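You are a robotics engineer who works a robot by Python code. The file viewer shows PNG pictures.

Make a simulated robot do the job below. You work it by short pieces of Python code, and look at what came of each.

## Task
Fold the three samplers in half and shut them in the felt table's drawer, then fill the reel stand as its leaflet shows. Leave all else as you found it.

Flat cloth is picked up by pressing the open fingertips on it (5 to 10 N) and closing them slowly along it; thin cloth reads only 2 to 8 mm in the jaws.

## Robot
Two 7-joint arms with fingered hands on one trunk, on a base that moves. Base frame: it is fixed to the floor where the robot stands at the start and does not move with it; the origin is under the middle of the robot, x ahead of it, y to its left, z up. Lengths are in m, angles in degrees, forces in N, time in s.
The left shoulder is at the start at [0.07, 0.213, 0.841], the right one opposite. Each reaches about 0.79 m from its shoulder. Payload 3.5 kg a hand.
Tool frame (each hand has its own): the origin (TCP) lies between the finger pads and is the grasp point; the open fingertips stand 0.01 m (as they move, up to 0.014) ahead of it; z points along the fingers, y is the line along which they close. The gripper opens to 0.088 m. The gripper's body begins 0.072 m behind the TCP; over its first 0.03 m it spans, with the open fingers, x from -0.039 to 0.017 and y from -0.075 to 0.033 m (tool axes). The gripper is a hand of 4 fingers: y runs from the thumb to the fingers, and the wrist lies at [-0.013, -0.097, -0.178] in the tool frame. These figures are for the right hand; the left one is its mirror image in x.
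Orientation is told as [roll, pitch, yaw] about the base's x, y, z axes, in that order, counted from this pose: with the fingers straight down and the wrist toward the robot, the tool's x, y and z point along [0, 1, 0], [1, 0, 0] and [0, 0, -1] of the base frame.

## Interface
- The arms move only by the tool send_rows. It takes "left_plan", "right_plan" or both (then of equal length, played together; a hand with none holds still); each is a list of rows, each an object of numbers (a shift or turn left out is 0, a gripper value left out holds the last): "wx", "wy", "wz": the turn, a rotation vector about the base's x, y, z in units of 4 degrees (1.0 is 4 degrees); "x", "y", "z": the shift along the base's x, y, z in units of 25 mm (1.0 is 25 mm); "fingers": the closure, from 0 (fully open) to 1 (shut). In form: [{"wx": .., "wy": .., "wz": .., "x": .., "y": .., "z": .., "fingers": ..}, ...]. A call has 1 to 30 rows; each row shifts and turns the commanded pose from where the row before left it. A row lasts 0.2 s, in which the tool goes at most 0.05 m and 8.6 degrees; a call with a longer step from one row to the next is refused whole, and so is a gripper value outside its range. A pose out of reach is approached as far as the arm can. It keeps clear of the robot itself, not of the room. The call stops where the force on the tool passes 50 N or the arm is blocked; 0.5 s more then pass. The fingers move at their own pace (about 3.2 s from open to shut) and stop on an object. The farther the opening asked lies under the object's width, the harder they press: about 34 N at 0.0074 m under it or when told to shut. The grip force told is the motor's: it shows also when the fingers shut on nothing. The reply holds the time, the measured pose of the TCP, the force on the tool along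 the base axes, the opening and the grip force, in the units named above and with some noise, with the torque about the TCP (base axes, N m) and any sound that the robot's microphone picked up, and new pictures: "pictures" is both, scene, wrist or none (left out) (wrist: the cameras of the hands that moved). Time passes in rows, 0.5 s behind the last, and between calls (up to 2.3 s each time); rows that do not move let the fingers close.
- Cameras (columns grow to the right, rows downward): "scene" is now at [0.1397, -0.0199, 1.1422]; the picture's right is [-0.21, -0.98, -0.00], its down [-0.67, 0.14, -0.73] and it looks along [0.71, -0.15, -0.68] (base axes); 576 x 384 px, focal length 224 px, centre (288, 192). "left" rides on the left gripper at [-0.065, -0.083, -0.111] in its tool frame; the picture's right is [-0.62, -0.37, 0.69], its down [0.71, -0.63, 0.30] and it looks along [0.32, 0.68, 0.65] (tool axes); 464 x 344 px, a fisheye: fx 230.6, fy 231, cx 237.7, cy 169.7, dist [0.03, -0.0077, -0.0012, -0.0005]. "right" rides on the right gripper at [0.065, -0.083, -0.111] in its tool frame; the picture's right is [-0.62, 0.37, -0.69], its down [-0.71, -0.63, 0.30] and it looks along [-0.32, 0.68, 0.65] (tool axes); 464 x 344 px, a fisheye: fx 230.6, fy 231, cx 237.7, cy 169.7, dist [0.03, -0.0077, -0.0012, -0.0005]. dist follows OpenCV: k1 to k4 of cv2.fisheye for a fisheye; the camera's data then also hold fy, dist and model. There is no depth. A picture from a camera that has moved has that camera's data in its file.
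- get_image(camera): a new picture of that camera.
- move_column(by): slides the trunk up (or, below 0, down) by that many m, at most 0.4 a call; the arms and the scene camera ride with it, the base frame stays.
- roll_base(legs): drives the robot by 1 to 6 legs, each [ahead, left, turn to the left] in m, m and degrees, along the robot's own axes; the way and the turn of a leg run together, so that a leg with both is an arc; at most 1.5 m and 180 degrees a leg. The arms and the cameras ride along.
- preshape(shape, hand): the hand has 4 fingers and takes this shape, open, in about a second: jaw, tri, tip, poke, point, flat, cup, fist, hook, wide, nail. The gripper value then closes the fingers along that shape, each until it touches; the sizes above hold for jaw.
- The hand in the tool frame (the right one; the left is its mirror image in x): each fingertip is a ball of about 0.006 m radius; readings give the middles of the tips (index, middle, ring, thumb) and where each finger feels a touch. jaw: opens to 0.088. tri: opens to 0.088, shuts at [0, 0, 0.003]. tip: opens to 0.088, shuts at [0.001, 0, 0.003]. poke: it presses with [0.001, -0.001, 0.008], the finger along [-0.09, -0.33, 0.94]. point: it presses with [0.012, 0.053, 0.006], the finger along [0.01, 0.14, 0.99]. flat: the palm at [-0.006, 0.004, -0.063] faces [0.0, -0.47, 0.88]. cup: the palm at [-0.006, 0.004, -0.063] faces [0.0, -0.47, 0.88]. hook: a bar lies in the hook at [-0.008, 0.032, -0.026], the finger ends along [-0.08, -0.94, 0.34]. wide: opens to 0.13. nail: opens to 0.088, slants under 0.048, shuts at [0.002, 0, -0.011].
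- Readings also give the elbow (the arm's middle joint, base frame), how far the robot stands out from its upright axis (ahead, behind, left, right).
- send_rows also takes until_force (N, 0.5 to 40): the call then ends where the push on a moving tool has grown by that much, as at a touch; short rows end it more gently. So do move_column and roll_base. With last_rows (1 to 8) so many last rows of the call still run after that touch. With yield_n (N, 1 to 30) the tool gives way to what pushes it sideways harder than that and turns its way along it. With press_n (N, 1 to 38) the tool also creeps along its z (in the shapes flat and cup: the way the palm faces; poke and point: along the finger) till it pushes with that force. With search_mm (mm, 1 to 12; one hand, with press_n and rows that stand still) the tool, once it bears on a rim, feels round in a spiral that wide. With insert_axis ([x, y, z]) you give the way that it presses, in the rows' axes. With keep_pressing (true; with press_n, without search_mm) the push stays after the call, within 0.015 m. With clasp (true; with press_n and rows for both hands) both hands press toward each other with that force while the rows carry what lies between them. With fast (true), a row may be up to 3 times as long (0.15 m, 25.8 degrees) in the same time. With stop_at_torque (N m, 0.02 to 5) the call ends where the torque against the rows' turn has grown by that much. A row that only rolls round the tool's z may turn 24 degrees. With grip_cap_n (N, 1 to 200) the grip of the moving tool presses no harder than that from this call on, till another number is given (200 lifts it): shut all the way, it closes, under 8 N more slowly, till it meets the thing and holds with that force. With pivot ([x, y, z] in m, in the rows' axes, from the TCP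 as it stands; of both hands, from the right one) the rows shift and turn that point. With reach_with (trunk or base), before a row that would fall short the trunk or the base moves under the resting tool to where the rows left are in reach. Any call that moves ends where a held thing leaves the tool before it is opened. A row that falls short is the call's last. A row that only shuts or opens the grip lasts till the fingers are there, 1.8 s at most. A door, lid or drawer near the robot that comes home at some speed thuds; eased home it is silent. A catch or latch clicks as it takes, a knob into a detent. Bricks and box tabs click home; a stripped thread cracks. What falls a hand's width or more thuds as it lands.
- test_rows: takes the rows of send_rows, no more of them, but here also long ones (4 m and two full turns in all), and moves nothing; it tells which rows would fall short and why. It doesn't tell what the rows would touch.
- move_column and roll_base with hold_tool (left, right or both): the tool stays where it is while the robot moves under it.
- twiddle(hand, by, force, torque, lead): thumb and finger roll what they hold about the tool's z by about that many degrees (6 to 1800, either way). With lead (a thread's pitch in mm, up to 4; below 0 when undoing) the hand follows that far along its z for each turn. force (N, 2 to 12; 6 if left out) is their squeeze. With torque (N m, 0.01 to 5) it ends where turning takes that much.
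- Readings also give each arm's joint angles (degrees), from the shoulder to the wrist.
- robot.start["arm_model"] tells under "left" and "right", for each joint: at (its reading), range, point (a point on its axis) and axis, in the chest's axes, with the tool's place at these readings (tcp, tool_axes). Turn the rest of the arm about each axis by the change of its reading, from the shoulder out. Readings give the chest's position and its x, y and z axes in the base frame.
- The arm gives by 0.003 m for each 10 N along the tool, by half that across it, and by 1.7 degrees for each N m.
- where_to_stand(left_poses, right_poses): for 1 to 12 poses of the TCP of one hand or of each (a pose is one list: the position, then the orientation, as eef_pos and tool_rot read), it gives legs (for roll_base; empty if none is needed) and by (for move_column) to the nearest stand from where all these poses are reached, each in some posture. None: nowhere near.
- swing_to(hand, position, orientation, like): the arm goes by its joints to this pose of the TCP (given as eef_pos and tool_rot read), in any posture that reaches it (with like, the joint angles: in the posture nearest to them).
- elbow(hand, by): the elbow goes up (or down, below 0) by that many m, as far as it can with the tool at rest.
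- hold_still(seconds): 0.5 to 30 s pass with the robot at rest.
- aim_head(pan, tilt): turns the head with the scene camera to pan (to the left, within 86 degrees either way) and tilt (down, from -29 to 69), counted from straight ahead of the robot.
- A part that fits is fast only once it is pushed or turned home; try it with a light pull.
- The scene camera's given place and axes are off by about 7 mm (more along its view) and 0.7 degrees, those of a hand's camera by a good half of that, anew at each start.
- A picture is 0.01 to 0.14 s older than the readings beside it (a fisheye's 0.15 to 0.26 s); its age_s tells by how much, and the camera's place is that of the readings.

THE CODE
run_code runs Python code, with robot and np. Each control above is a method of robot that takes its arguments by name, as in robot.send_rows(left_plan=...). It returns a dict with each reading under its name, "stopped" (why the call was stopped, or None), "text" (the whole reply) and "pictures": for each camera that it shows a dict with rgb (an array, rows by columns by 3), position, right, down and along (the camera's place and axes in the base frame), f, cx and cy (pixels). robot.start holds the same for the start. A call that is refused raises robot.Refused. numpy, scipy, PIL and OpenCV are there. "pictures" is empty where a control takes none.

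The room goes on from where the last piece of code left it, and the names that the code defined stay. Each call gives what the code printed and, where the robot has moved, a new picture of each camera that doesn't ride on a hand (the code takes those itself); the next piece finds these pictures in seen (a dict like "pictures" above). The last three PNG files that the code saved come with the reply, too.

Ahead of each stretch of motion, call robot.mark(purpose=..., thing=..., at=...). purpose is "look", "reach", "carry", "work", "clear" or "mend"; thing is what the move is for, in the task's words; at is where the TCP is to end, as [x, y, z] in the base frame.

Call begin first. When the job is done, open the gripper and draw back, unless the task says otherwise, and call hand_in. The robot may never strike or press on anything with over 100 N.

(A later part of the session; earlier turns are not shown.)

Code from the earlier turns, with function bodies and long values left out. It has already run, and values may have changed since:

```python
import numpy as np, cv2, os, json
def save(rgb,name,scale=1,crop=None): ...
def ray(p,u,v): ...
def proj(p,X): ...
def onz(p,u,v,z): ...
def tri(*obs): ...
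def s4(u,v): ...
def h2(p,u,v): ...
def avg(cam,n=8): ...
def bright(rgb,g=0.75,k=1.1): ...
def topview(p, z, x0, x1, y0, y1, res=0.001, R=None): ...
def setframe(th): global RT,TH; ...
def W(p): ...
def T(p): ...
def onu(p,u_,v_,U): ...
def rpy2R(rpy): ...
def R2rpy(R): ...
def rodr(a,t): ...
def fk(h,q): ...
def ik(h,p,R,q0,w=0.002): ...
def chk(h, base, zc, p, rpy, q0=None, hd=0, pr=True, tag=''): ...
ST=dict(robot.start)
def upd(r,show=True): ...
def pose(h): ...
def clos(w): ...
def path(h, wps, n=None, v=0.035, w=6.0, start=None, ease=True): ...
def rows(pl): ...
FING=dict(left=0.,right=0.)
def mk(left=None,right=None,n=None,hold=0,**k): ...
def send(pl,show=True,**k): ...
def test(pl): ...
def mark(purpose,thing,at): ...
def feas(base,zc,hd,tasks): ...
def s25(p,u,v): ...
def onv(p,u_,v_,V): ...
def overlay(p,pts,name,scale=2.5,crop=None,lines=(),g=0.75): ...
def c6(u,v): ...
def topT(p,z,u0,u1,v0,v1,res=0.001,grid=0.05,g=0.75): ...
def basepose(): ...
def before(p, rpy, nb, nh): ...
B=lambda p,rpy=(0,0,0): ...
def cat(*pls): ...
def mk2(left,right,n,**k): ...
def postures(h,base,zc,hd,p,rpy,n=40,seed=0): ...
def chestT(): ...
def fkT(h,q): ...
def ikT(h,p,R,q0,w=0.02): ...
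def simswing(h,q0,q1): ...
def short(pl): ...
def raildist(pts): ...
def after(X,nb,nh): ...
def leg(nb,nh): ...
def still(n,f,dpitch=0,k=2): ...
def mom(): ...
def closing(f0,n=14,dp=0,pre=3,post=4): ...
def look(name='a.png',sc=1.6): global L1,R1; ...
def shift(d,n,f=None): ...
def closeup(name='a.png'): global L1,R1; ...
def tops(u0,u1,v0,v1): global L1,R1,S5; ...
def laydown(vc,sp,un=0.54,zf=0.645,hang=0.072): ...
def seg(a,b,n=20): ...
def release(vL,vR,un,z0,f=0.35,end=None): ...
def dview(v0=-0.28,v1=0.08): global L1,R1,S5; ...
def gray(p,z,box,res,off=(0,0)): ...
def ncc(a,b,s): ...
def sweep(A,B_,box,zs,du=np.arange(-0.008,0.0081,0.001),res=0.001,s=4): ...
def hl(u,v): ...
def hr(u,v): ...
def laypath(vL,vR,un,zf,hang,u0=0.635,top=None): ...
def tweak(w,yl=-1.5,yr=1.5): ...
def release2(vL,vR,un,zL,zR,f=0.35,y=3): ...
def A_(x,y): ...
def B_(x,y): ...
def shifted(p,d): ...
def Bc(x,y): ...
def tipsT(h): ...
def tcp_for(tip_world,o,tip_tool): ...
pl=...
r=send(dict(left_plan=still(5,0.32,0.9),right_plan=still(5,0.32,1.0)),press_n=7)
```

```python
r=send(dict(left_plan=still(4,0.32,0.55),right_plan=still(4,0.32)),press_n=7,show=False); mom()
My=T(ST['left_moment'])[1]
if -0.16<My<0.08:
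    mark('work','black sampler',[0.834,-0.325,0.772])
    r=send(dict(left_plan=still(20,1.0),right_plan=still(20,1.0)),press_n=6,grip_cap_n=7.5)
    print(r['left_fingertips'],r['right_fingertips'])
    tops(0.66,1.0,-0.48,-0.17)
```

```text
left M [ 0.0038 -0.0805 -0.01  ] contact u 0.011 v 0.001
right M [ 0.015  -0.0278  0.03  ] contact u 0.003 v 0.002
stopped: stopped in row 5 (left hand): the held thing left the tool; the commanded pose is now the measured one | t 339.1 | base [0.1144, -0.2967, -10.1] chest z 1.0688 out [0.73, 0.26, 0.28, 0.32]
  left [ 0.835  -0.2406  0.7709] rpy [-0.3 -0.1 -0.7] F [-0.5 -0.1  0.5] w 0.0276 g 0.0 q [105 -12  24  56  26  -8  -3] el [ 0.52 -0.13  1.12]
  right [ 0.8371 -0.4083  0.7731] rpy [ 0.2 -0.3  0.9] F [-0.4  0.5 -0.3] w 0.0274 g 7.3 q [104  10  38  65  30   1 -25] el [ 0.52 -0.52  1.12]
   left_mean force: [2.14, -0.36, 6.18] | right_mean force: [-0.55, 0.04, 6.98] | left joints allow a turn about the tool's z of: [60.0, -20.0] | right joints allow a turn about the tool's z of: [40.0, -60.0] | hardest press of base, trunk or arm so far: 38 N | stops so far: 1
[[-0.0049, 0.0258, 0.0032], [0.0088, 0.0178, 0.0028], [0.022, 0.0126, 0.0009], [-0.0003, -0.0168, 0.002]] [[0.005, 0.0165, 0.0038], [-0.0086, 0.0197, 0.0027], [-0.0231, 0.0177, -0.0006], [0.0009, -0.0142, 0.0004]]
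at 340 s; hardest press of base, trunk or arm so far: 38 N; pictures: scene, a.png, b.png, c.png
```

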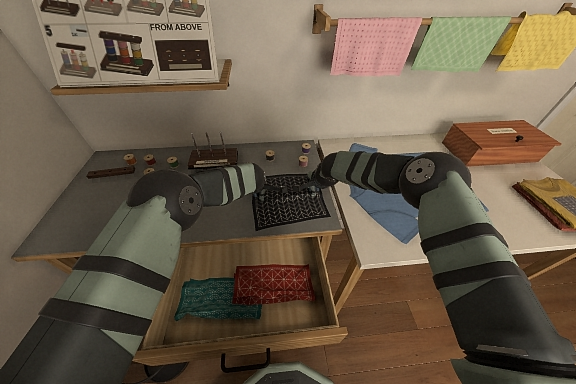

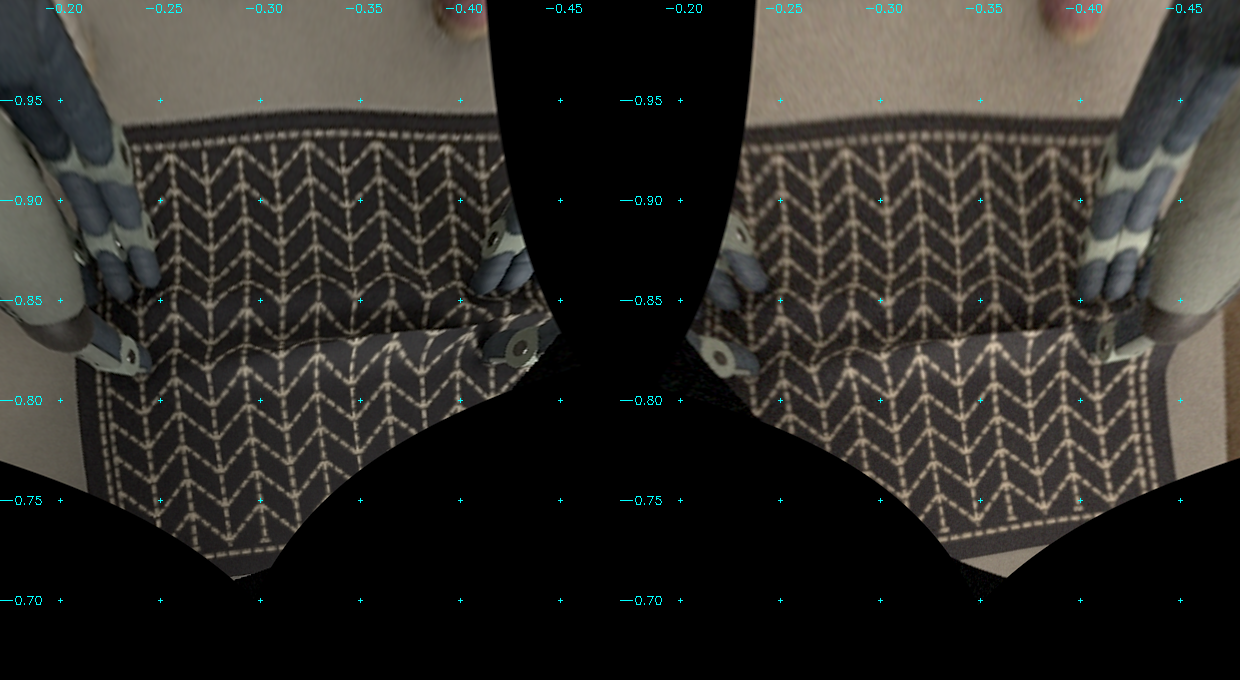

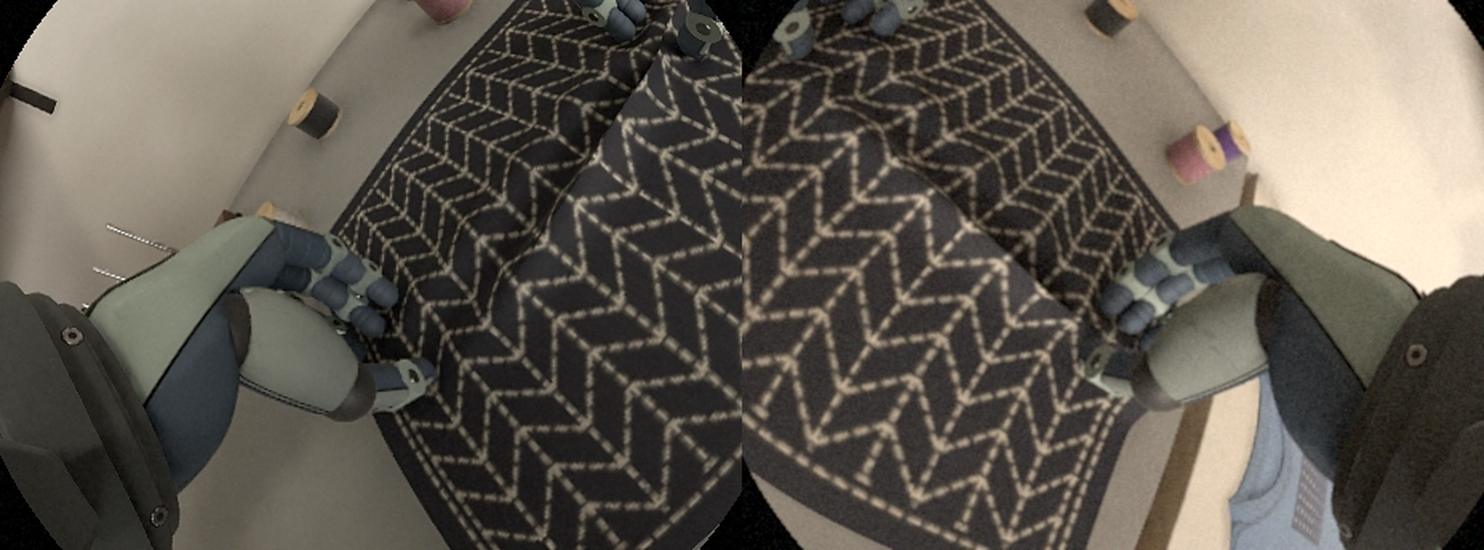

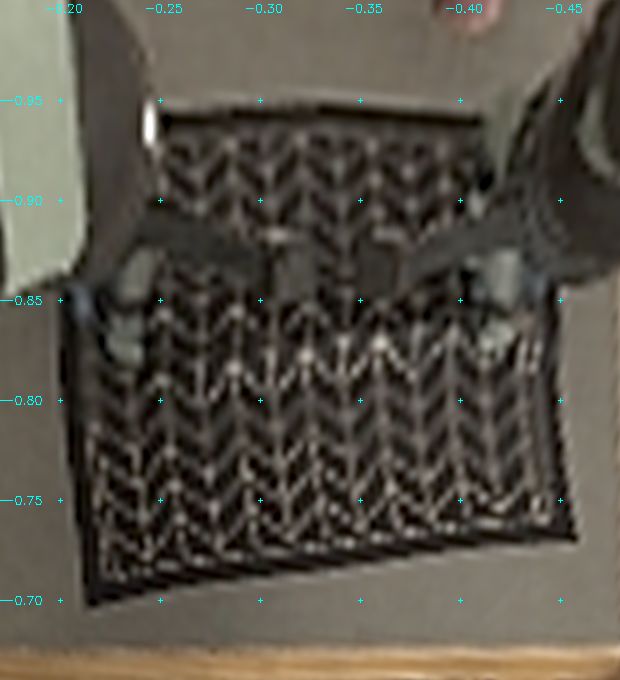

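```python
r=robot.get_image(camera='right'); print(r['text'][:900])
print(FING)
```

```text
taken
{'left': 1.0, 'right': 1.0}
at 342 s; hardest press of base, trunk or arm so far: 38 N; pictures: none, as the robot has not moved
```

```python
FING['left']=0.68
mark('mend','black sampler',[0.8375,-0.241,0.771])
L=mk(left=[([0.835,-0.2406,0.777],[0,-0.1,-1],0.68)],n=1,ease=False)['left_plan']+still(7,0.25)
r=send(dict(left_plan=L),show=False); FING['left']=0.25
pl=mk(left=[([0.8375,-0.241,0.772],[0,-0.1,-1],0.25)],n=2,ease=False,hold=6)
r=send(pl,press_n=7); mom()
print(r['left_fingertips'],r['right_fingertips'])
closeup('a.png')
```

```text
stopped: None | t 346.6 | base [0.1144, -0.2967, -10.1] chest z 1.0688 out [0.74, 0.26, 0.28, 0.32]
  left [ 0.8379 -0.2408  0.7701] rpy [ 0.2 -0.6 -0.8] F [-3.2  0.7  7.4] w 0.0635 g 0.1 q [104 -12  23  54  26  -9  -4] el [ 0.52 -0.13  1.11]
  right [ 0.837  -0.4085  0.7738] rpy [ 0.2 -0.4  0.9] F [0.2 0.  0.4] w 0.0 g 8.0 q [104   9  38  64  30   1 -25] el [ 0.52 -0.52  1.12]
   left_mean force: [-2.2, 1.07, 7.5] | right_mean force: [0.4, -0.03, 0.84] | left joints allow a turn about the tool's z of: [60.0, -20.0] | hardest press of base, trunk or arm so far: 38 N | stops so far: 1
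left M [ 0.0774 -0.2708  0.05  ] contact u 0.040 v 0.010
right M [-0.024  -0.0955  0.    ] contact u 0.187 v -0.048
[[-0.0053, 0.039, 0.0043], [0.0093, 0.0384, 0.0024], [0.0224, 0.0383, 0.0002], [-0.0002, -0.0388, 0.0019]] [[0.007, 0.0001, 0.0025], [-0.0103, -0.001, 0.0039], [-0.0227, -0.0022, 0.0009], [-0.0004, -0.0008, 0.0027]]
at 347 s; hardest press of base, trunk or arm so far: 38 N; pictures: scene, a.png
```

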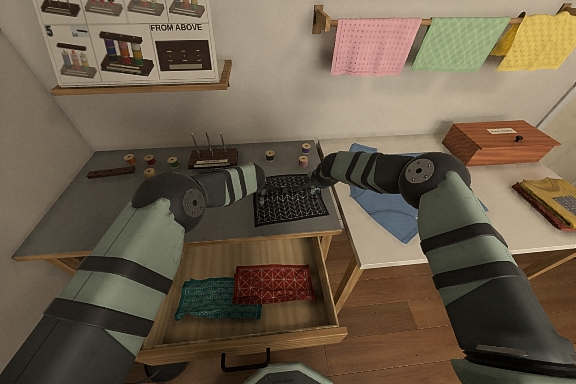

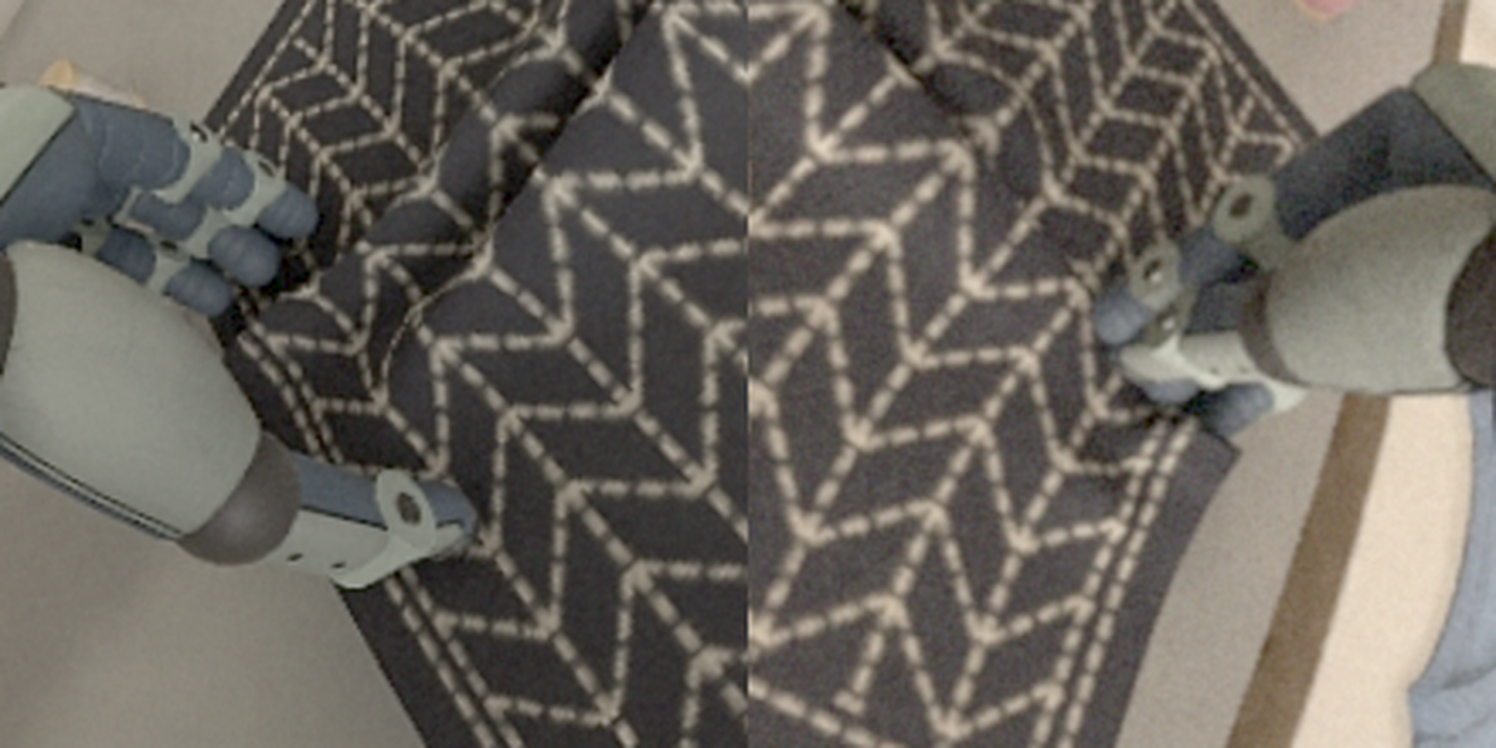

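```python
L=still(5,0.25,-1.0); d=W([-0.001,0,0])/0.025; L[0].update(x=float(d[0]),y=float(d[1]))
r=send(dict(left_plan=L),press_n=7.5); mom()
print(r['left_fingertips'])
tops(0.66,1.0,-0.48,-0.17)
```

```text
stopped: None | t 348.1 | base [0.1145, -0.2967, -10.1] chest z 1.0688 out [0.74, 0.26, 0.28, 0.32]
  left [ 0.8379 -0.2411  0.7706] rpy [-0.2 -1.3 -1. ] F [ 2.1 -0.3  6.1] w 0.0646 g 0.2 q [104 -12  23  56  25  -7  -3] el [ 0.52 -0.13  1.12]
  right [ 0.8375 -0.4086  0.7737] rpy [ 0.2 -0.4  0.9] F [0.2 0.  1.2] w 0.0 g 7.4 q [104  10  38  64  30   1 -25] el [ 0.52 -0.52  1.12]
   left_mean force: [0.61, -0.56, 7.0] | right_mean force: [0.2, 0.13, 1.0] | left joints allow a turn about the tool's z of: [60.0, -20.0] | hardest press of base, trunk or arm so far: 38 N | stops so far: 1
left M [0.0262 0.2583 0.02  ] contact u -0.045 v 0.004
right M [-0.0146 -0.033   0.    ] contact u 0.026 v -0.012
[[-0.0043, 0.038, 0.0026], [0.0089, 0.039, 0.0024], [0.0224, 0.0383, 0.0002], [-0.0002, -0.0388, 0.0019]]
at 348 s; hardest press of base, trunk or arm so far: 38 N; pictures: scene, a.png, b.png, c.png
```

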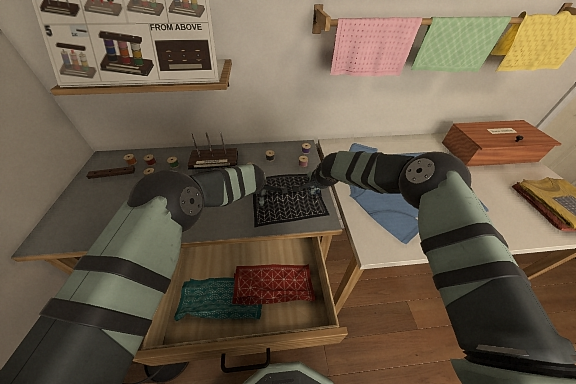

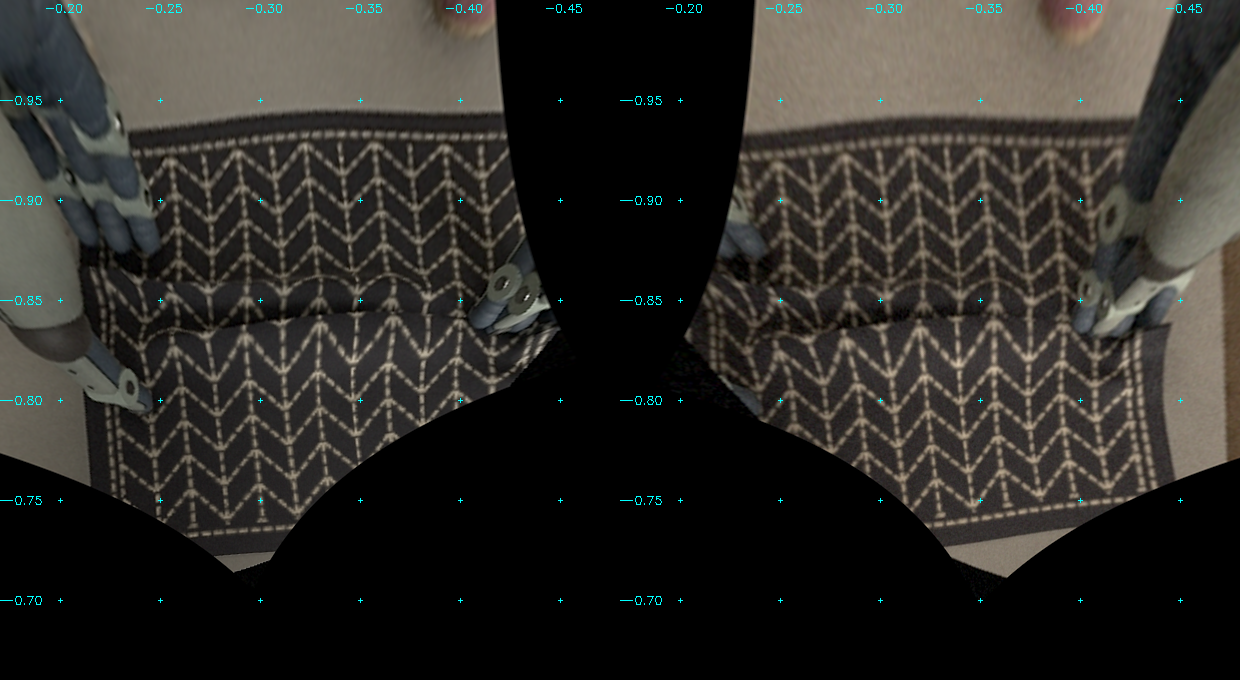

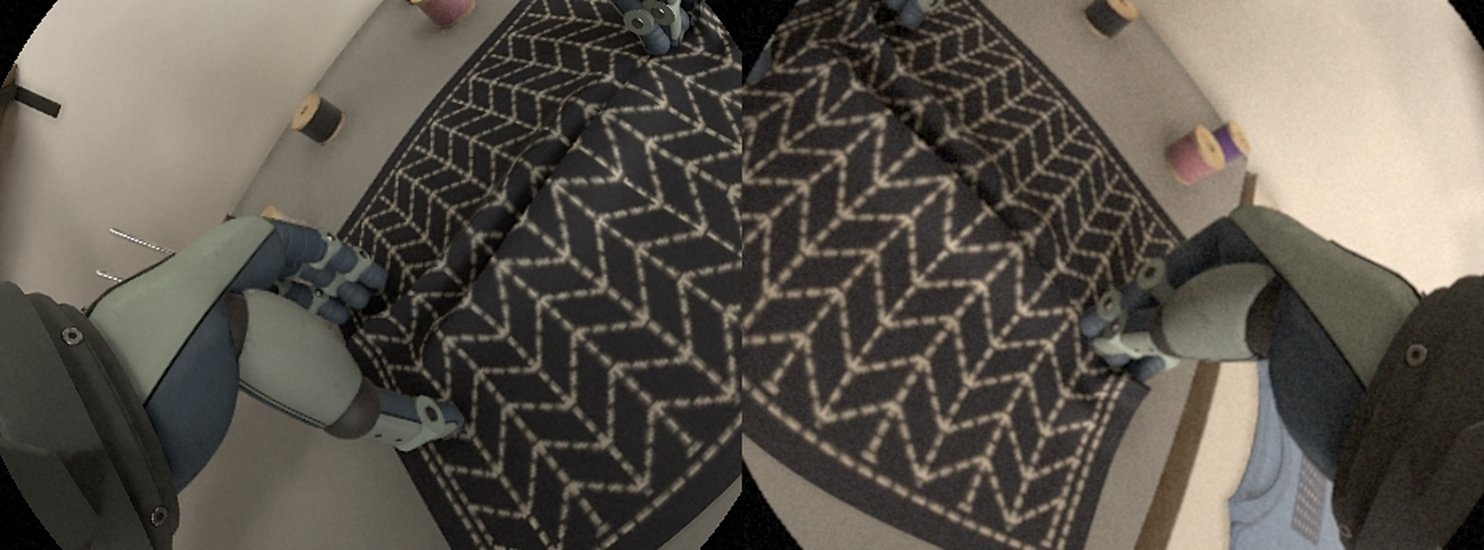

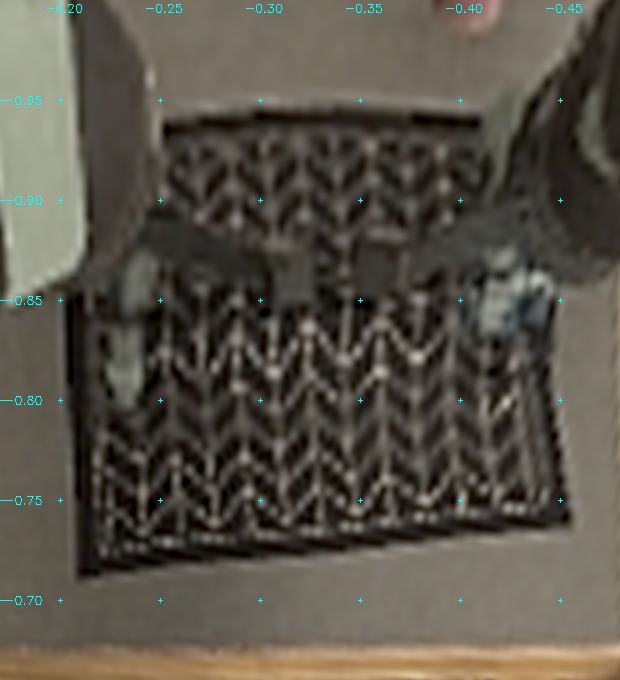

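```python
r=send(dict(left_plan=still(3,0.25,0.38)),press_n=7.5,show=False); mom()
mark('work','black sampler',[0.8375,-0.241,0.771])
for k in range(3):
    r=send(dict(left_plan=still(18 if k==0 else 12,1.0)),press_n=7,grip_cap_n=7.5)
    print(r['left_fingertips'])
    if not r['stopped']: break
tops(0.66,1.0,-0.48,-0.17)
```

```text
left M [0.0266 0.1975 0.03  ] contact u -0.037 v 0.004
right M [-0.021  -0.0544  0.    ] contact u 0.041 v -0.016
stopped: None | t 355.3 | base [0.1144, -0.2967, -10.1] chest z 1.0688 out [0.71, 0.26, 0.28, 0.32]
  left [ 0.8376 -0.241   0.7701] rpy [-0.1 -1.2 -1. ] F [1.2 0.9 6.4] w 0.0035 g 7.5 q [104 -12  23  55  25  -7  -3] el [ 0.52 -0.13  1.11]
  right [ 0.8373 -0.4086  0.7736] rpy [ 0.2 -0.4  0.9] F [-0.4 -0.1  1.1] w 0.0 g 7.7 q [104  10  38  64  30   1 -25] el [ 0.52 -0.52  1.12]
   left_mean force: [-0.86, 0.38, 7.01] | right_mean force: [-0.33, 0.17, 0.54] | left joints allow a turn about the tool's z of: [60.0, -20.0] | hardest press of base, trunk or arm so far: 38 N | stops so far: 1
[[-0.0055, 0.0022, 0.0032], [0.0092, 0.0018, 0.0022], [0.0226, -0.0009, 0.0005], [-0.0005, -0.0102, 0.0018]]
at 355 s; hardest press of base, trunk or arm so far: 38 N; pictures: scene, a.png, b.png, c.png
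```

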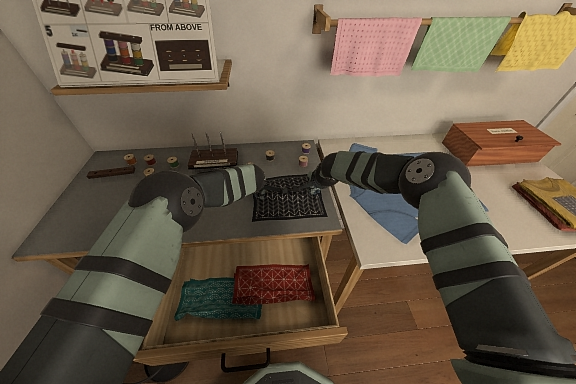

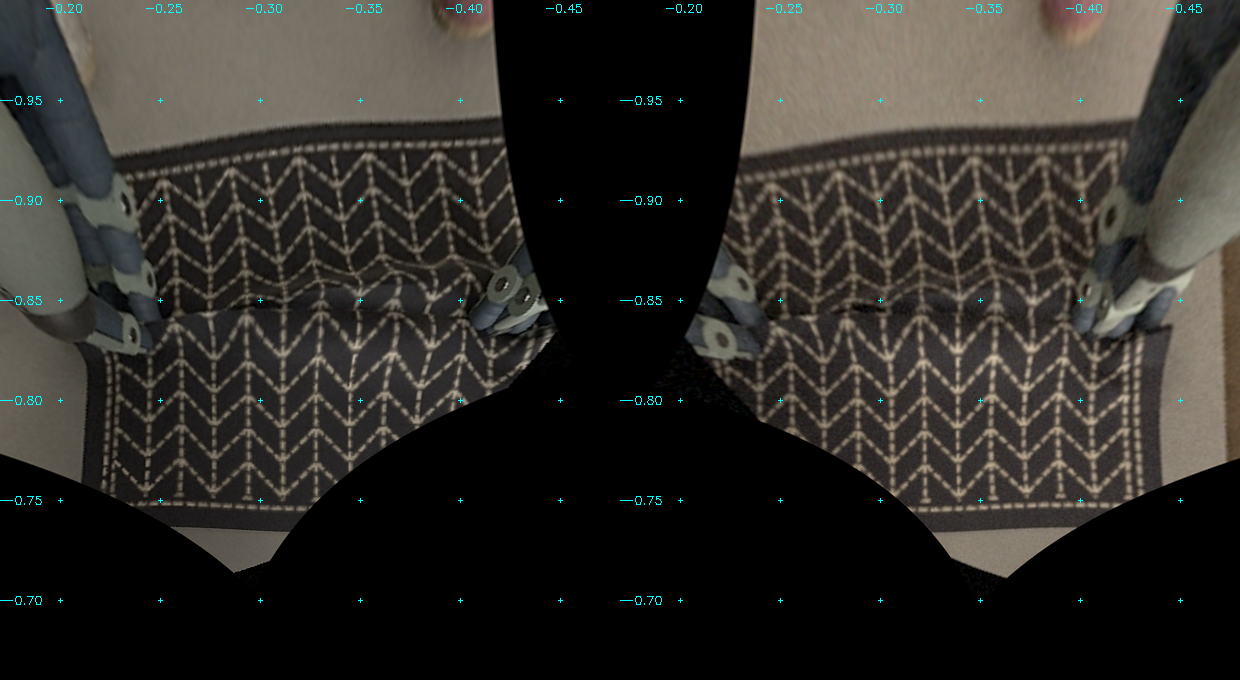

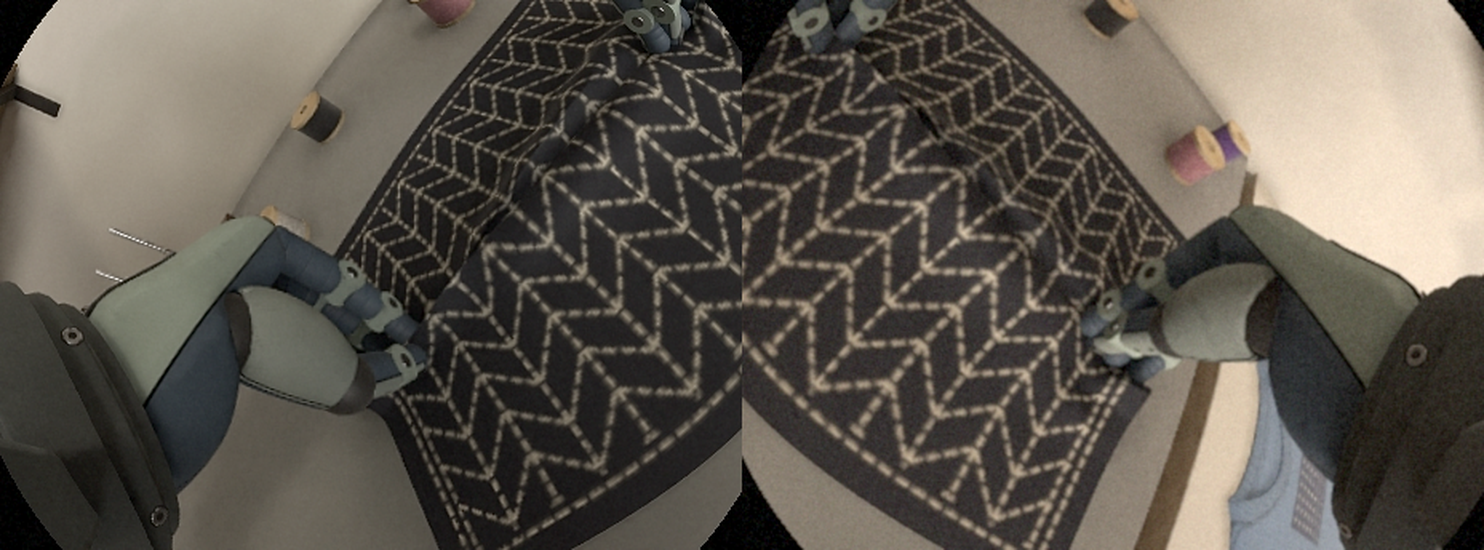

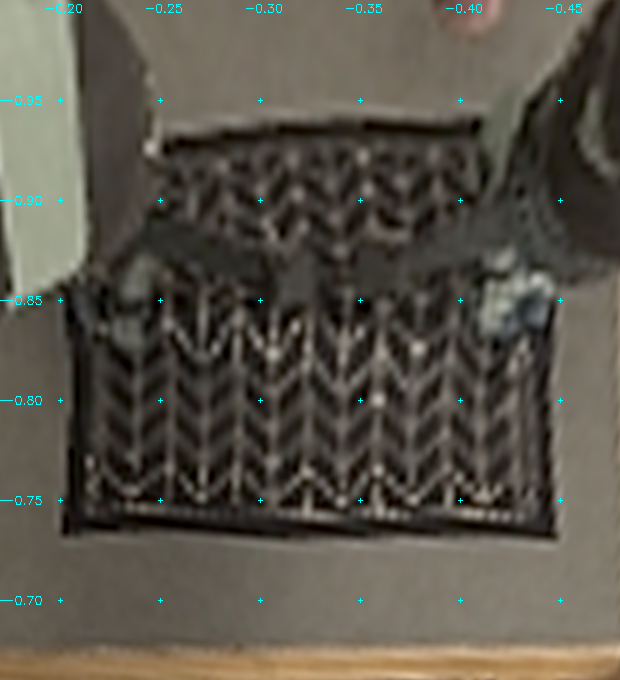

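```python
mark('work','black sampler',[0.835,-0.325,0.815])
L=shift([0,0,0.004],1,1.0)+still(3,1.0)+shift([0,0,0.04],6,1.0)
r=send(dict(left_plan=L,right_plan=L))
print(r['left_fingertips'],r['right_fingertips'])
L1=avg('left',2); R1=avg('right',2)
save(np.hstack([bright(L1['rgb']),bright(R1['rgb'])]),'b.png',1.8)
closeup('a.png')
```

```text
stopped: None | t 357.7 | base [0.1144, -0.2967, -10.1] chest z 1.069 out [0.71, 0.26, 0.28, 0.32]
  left [ 0.836  -0.2412  0.8106] rpy [-0.2 -0.8 -1. ] F [-0.   0.1  0.2] w 0.0026 g 7.4 q [111 -11  25  60  26 -10  -3] el [ 0.51 -0.13  1.15]
  right [ 0.8373 -0.408   0.8172] rpy [ 0.1 -0.4  0.9] F [ 0.4  0.2 -0.3] w 0.0 g 2.9 q [110  10  38  68  33  -2 -24] el [ 0.51 -0.52  1.15]
   left joints allow a turn about the tool's z of: [60.0, -30.0] | right joints allow a turn about the tool's z of: [40.0, -70.0] | hardest press of base, trunk or arm so far: 38 N | stops so far: 1
[[-0.0055, 0.0022, 0.0032], [0.0091, 0.0012, 0.0026], [0.0226, -0.0009, 0.0005], [-0.0007, -0.0103, 0.0017]] [[0.0061, 0.0033, 0.004], [-0.0102, 0.0012, 0.0034], [-0.023, 0.0013, 0.0012], [-0.0008, -0.0023, 0.0024]]
at 358 s; hardest press of base, trunk or arm so far: 38 N; pictures: scene, b.png, a.png
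```

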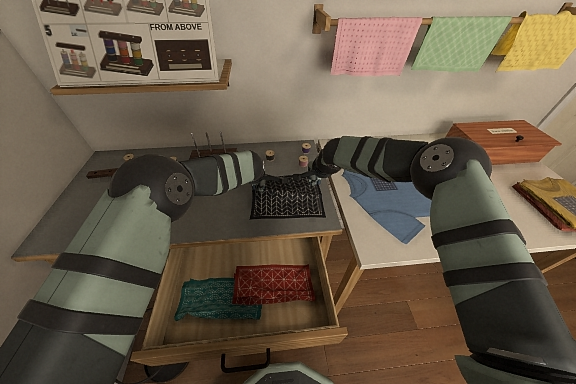

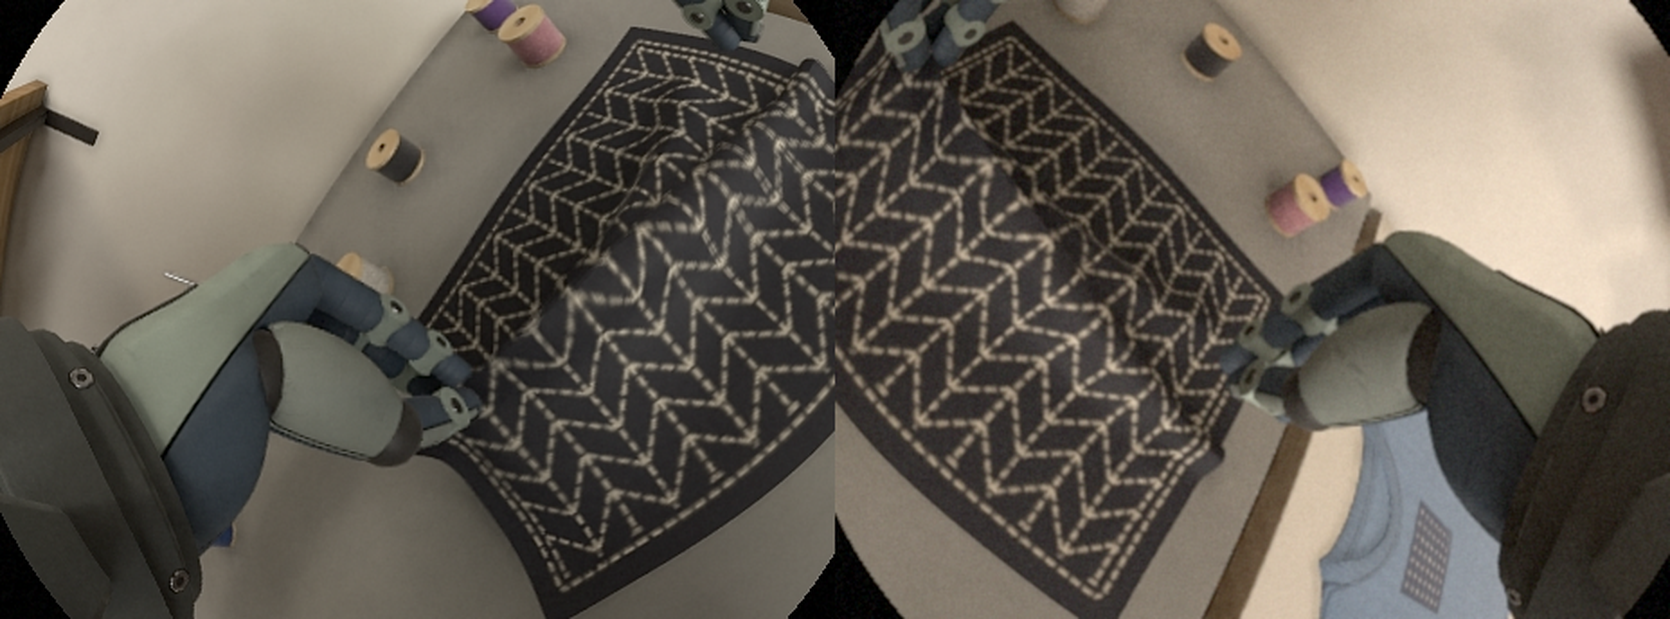

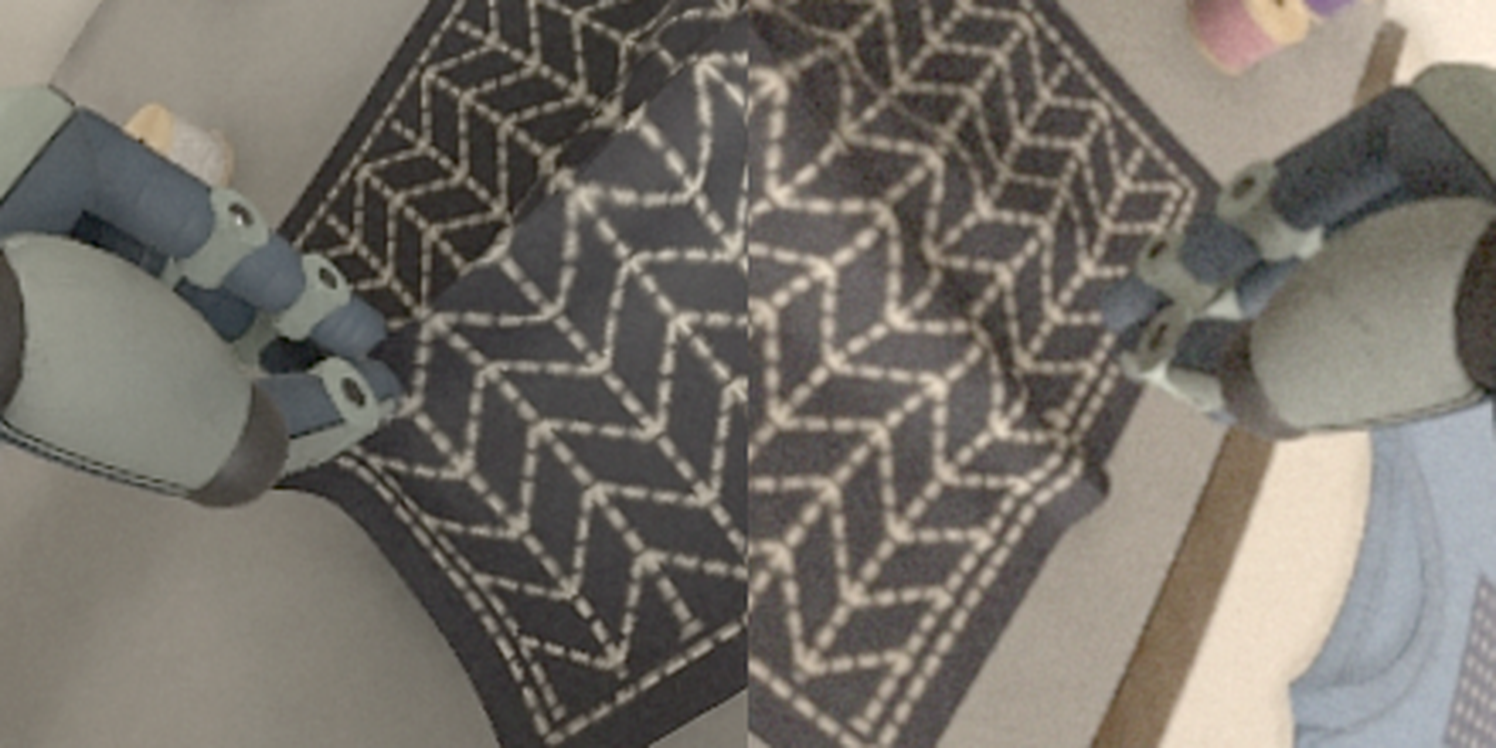

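```python
tops(0.68,0.98,-0.48,-0.20)
save(topT(R1,0.768,0.70,0.96,-0.47,-0.31,0.00025),'c.png')
```

```text
at 358 s; hardest press of base, trunk or arm so far: 38 N; pictures: a.png, b.png, c.png
```

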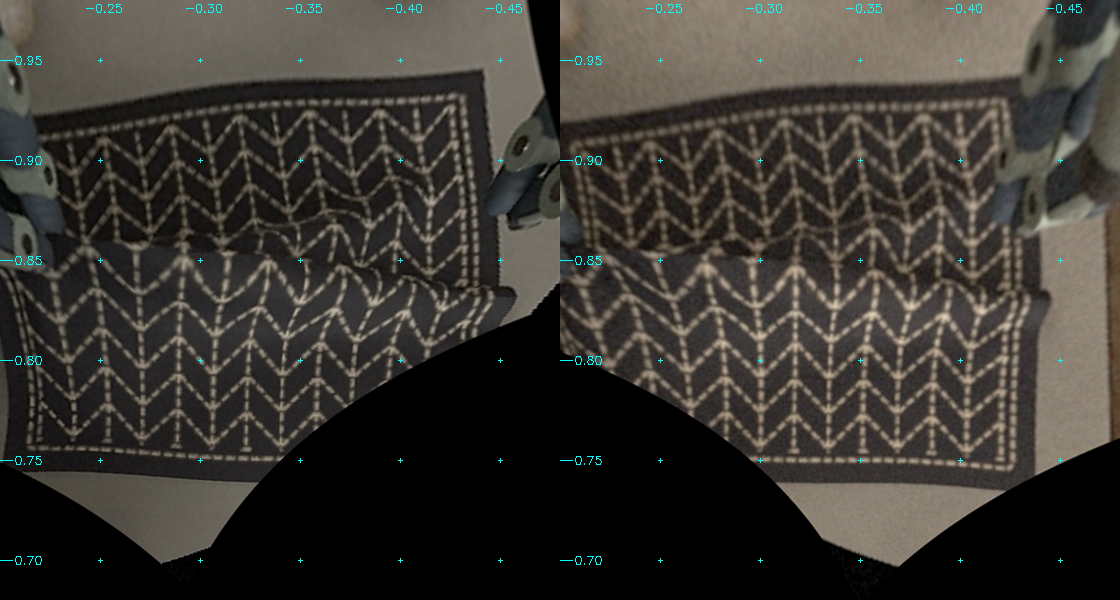

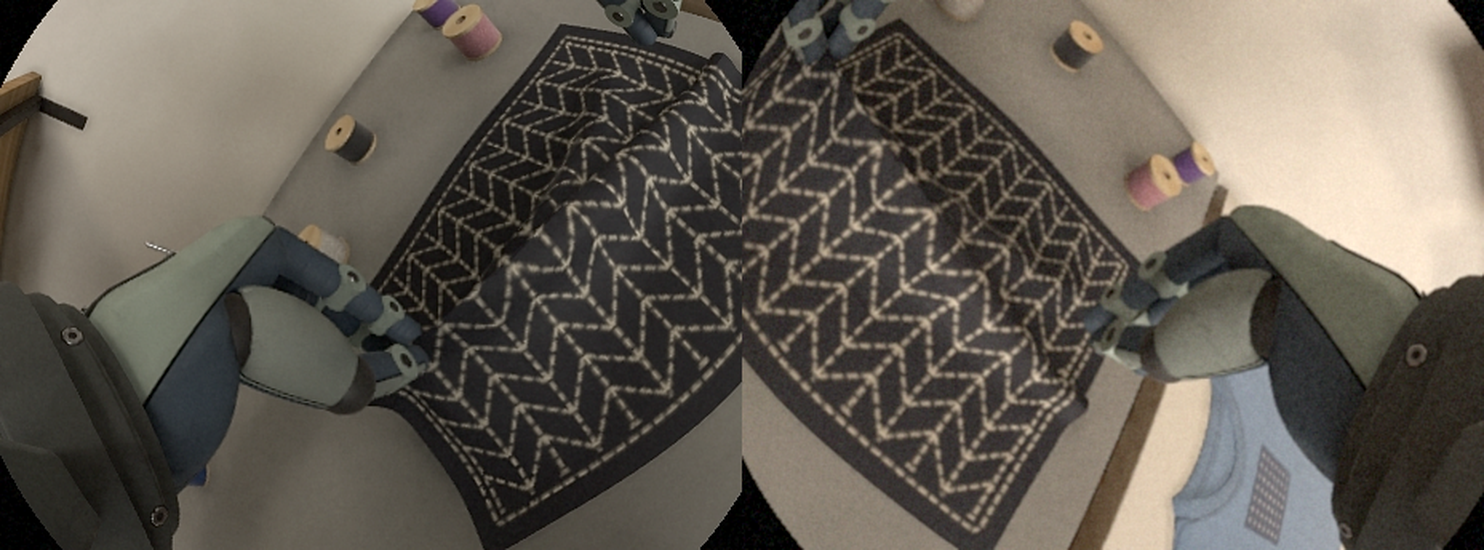

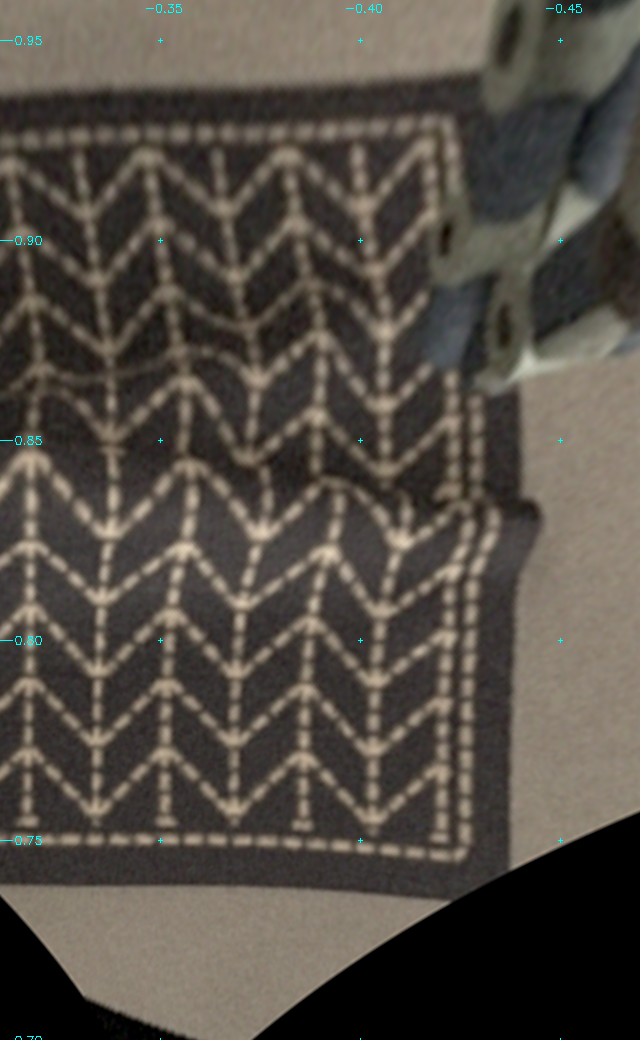

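```python
mark('mend','black sampler',[0.840,-0.408,0.773])
FING['right']=0.48
pl=mk(right=[([0.840,-0.408,0.80],[0,0.2,1],0.48)],n=5)
pl['right_plan']+=shift([0,0,-0.0235],4,0.48)
print(short(pl)[0])
r=send(pl,show=False)
r=send(dict(right_plan=still(8,0.48)),press_n=7); mom()
print(r['right_fingertips'])
closeup('a.png')
```

```text
0
stopped: None | t 362.3 | base [0.1144, -0.2967, -10.1] chest z 1.069 out [0.74, 0.26, 0.28, 0.32]
  left [ 0.8354 -0.2411  0.8107] rpy [-0.2 -0.9 -1. ] F [-0.1 -0.   0. ] w 0.0 g 8.1 q [110 -11  24  60  26 -10  -3] el [ 0.51 -0.13  1.14]
  right [ 0.841  -0.4077  0.773 ] rpy [ 0.3 -0.3  0.9] F [-0.5 -0.3  7. ] w 0.0457 g 0.0 q [104   9  37  63  29   0 -25] el [ 0.52 -0.51  1.12]
   left_mean force: [-0.17, 0.02, 0.03] | right_mean force: [-0.15, -0.22, 5.35] | right joints allow a turn about the tool's z of: [40.0, -60.0] | hardest press of base, trunk or arm so far: 38 N | stops so far: 1
left M [ 0.0017 -0.0099 -0.01  ] contact u 0.021 v 0.003
right M [-0.0318 -0.1679  0.04  ] contact u 0.025 v -0.005
[[0.0054, 0.0274, 0.0028], [-0.0089, 0.0287, 0.0031], [-0.0226, 0.0283, -0.0001], [-0.0002, -0.0307, 0.0023]]
at 362 s; hardest press of base, trunk or arm so far: 38 N; pictures: scene, a.png
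```

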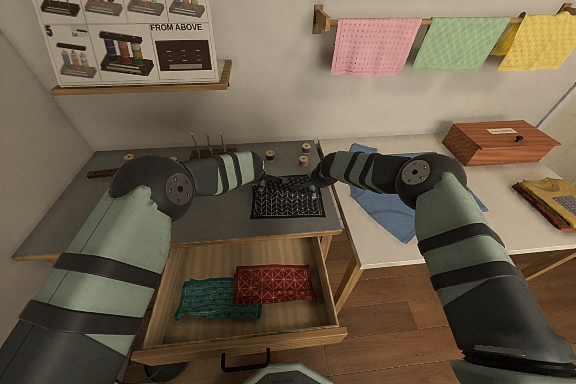

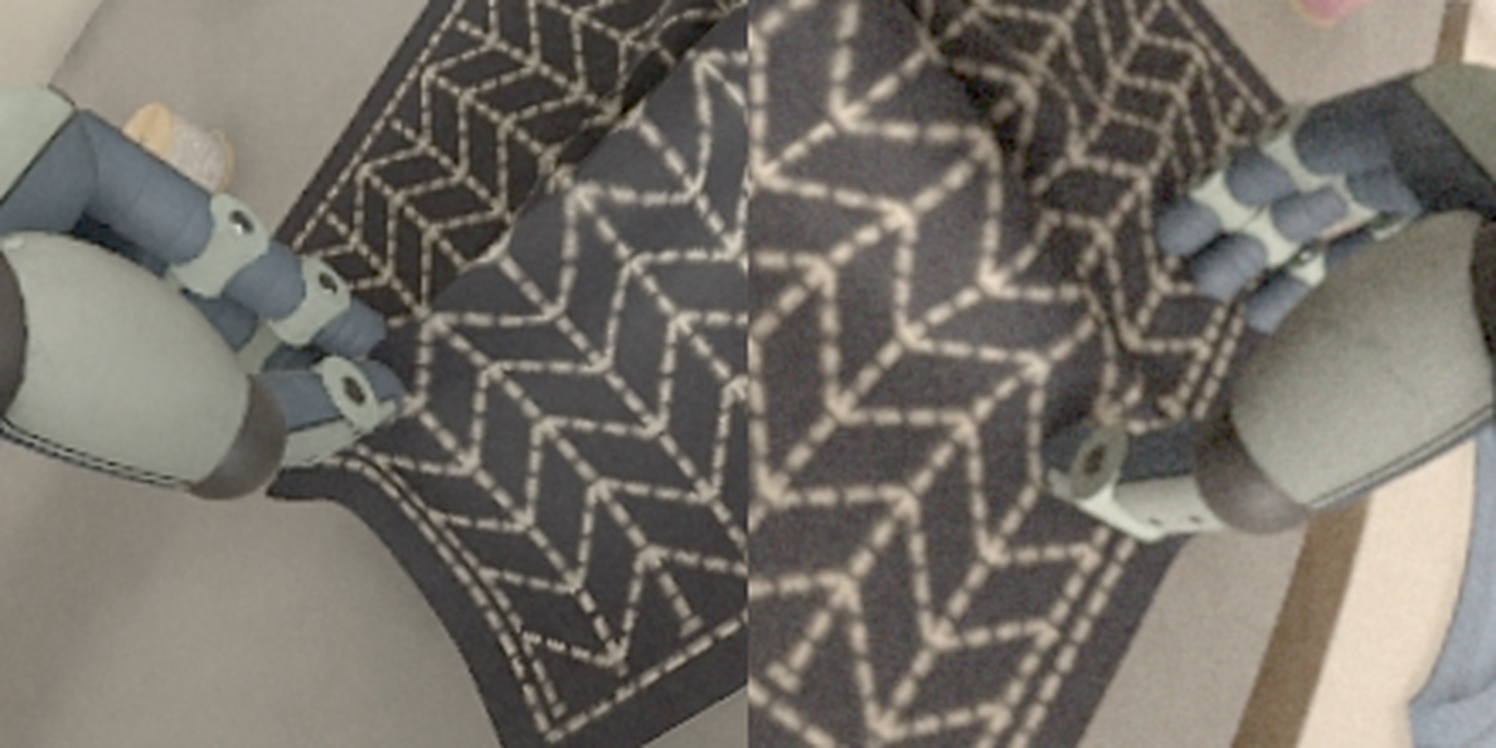

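```python
for k in range(3):
    r=send(dict(right_plan=still(16 if k==0 else 12,1.0,-0.15 if k==0 else 0)),press_n=7,grip_cap_n=7.5)
    print(r['right_fingertips'])
    if not r['stopped']: break
tops(0.68,0.98,-0.48,-0.20)
closeup('c.png')
```

```text
stopped: None | t 365.7 | base [0.1145, -0.2967, -10.1] chest z 1.069 out [0.73, 0.26, 0.28, 0.32]
  left [ 0.8355 -0.2411  0.811 ] rpy [-0.2 -0.9 -1. ] F [-0.1 -0.4  0. ] w 0.0 g 7.7 q [111 -11  24  60  26 -10  -3] el [ 0.51 -0.13  1.14]
  right [ 0.8416 -0.4078  0.7724] rpy [ 0.3 -0.3  0.8] F [-0.6 -0.   7.8] w 0.0151 g 7.6 q [104   8  37  62  29  -1 -24] el [ 0.52 -0.51  1.12]
   left_mean force: [-0.15, -0.08, 0.04] | right_mean force: [0.08, 0.14, 6.85] | right joints allow a turn about the tool's z of: [40.0, -60.0] | hardest press of base, trunk or arm so far: 38 N | stops so far: 1
[[0.0048, 0.0136, 0.0021], [-0.0094, 0.0178, 0.0027], [-0.0232, 0.0106, -0.0008], [-0.0001, -0.0058, 0.0009]]
at 366 s; hardest press of base, trunk or arm so far: 38 N; pictures: scene, a.png, b.png, c.png
```

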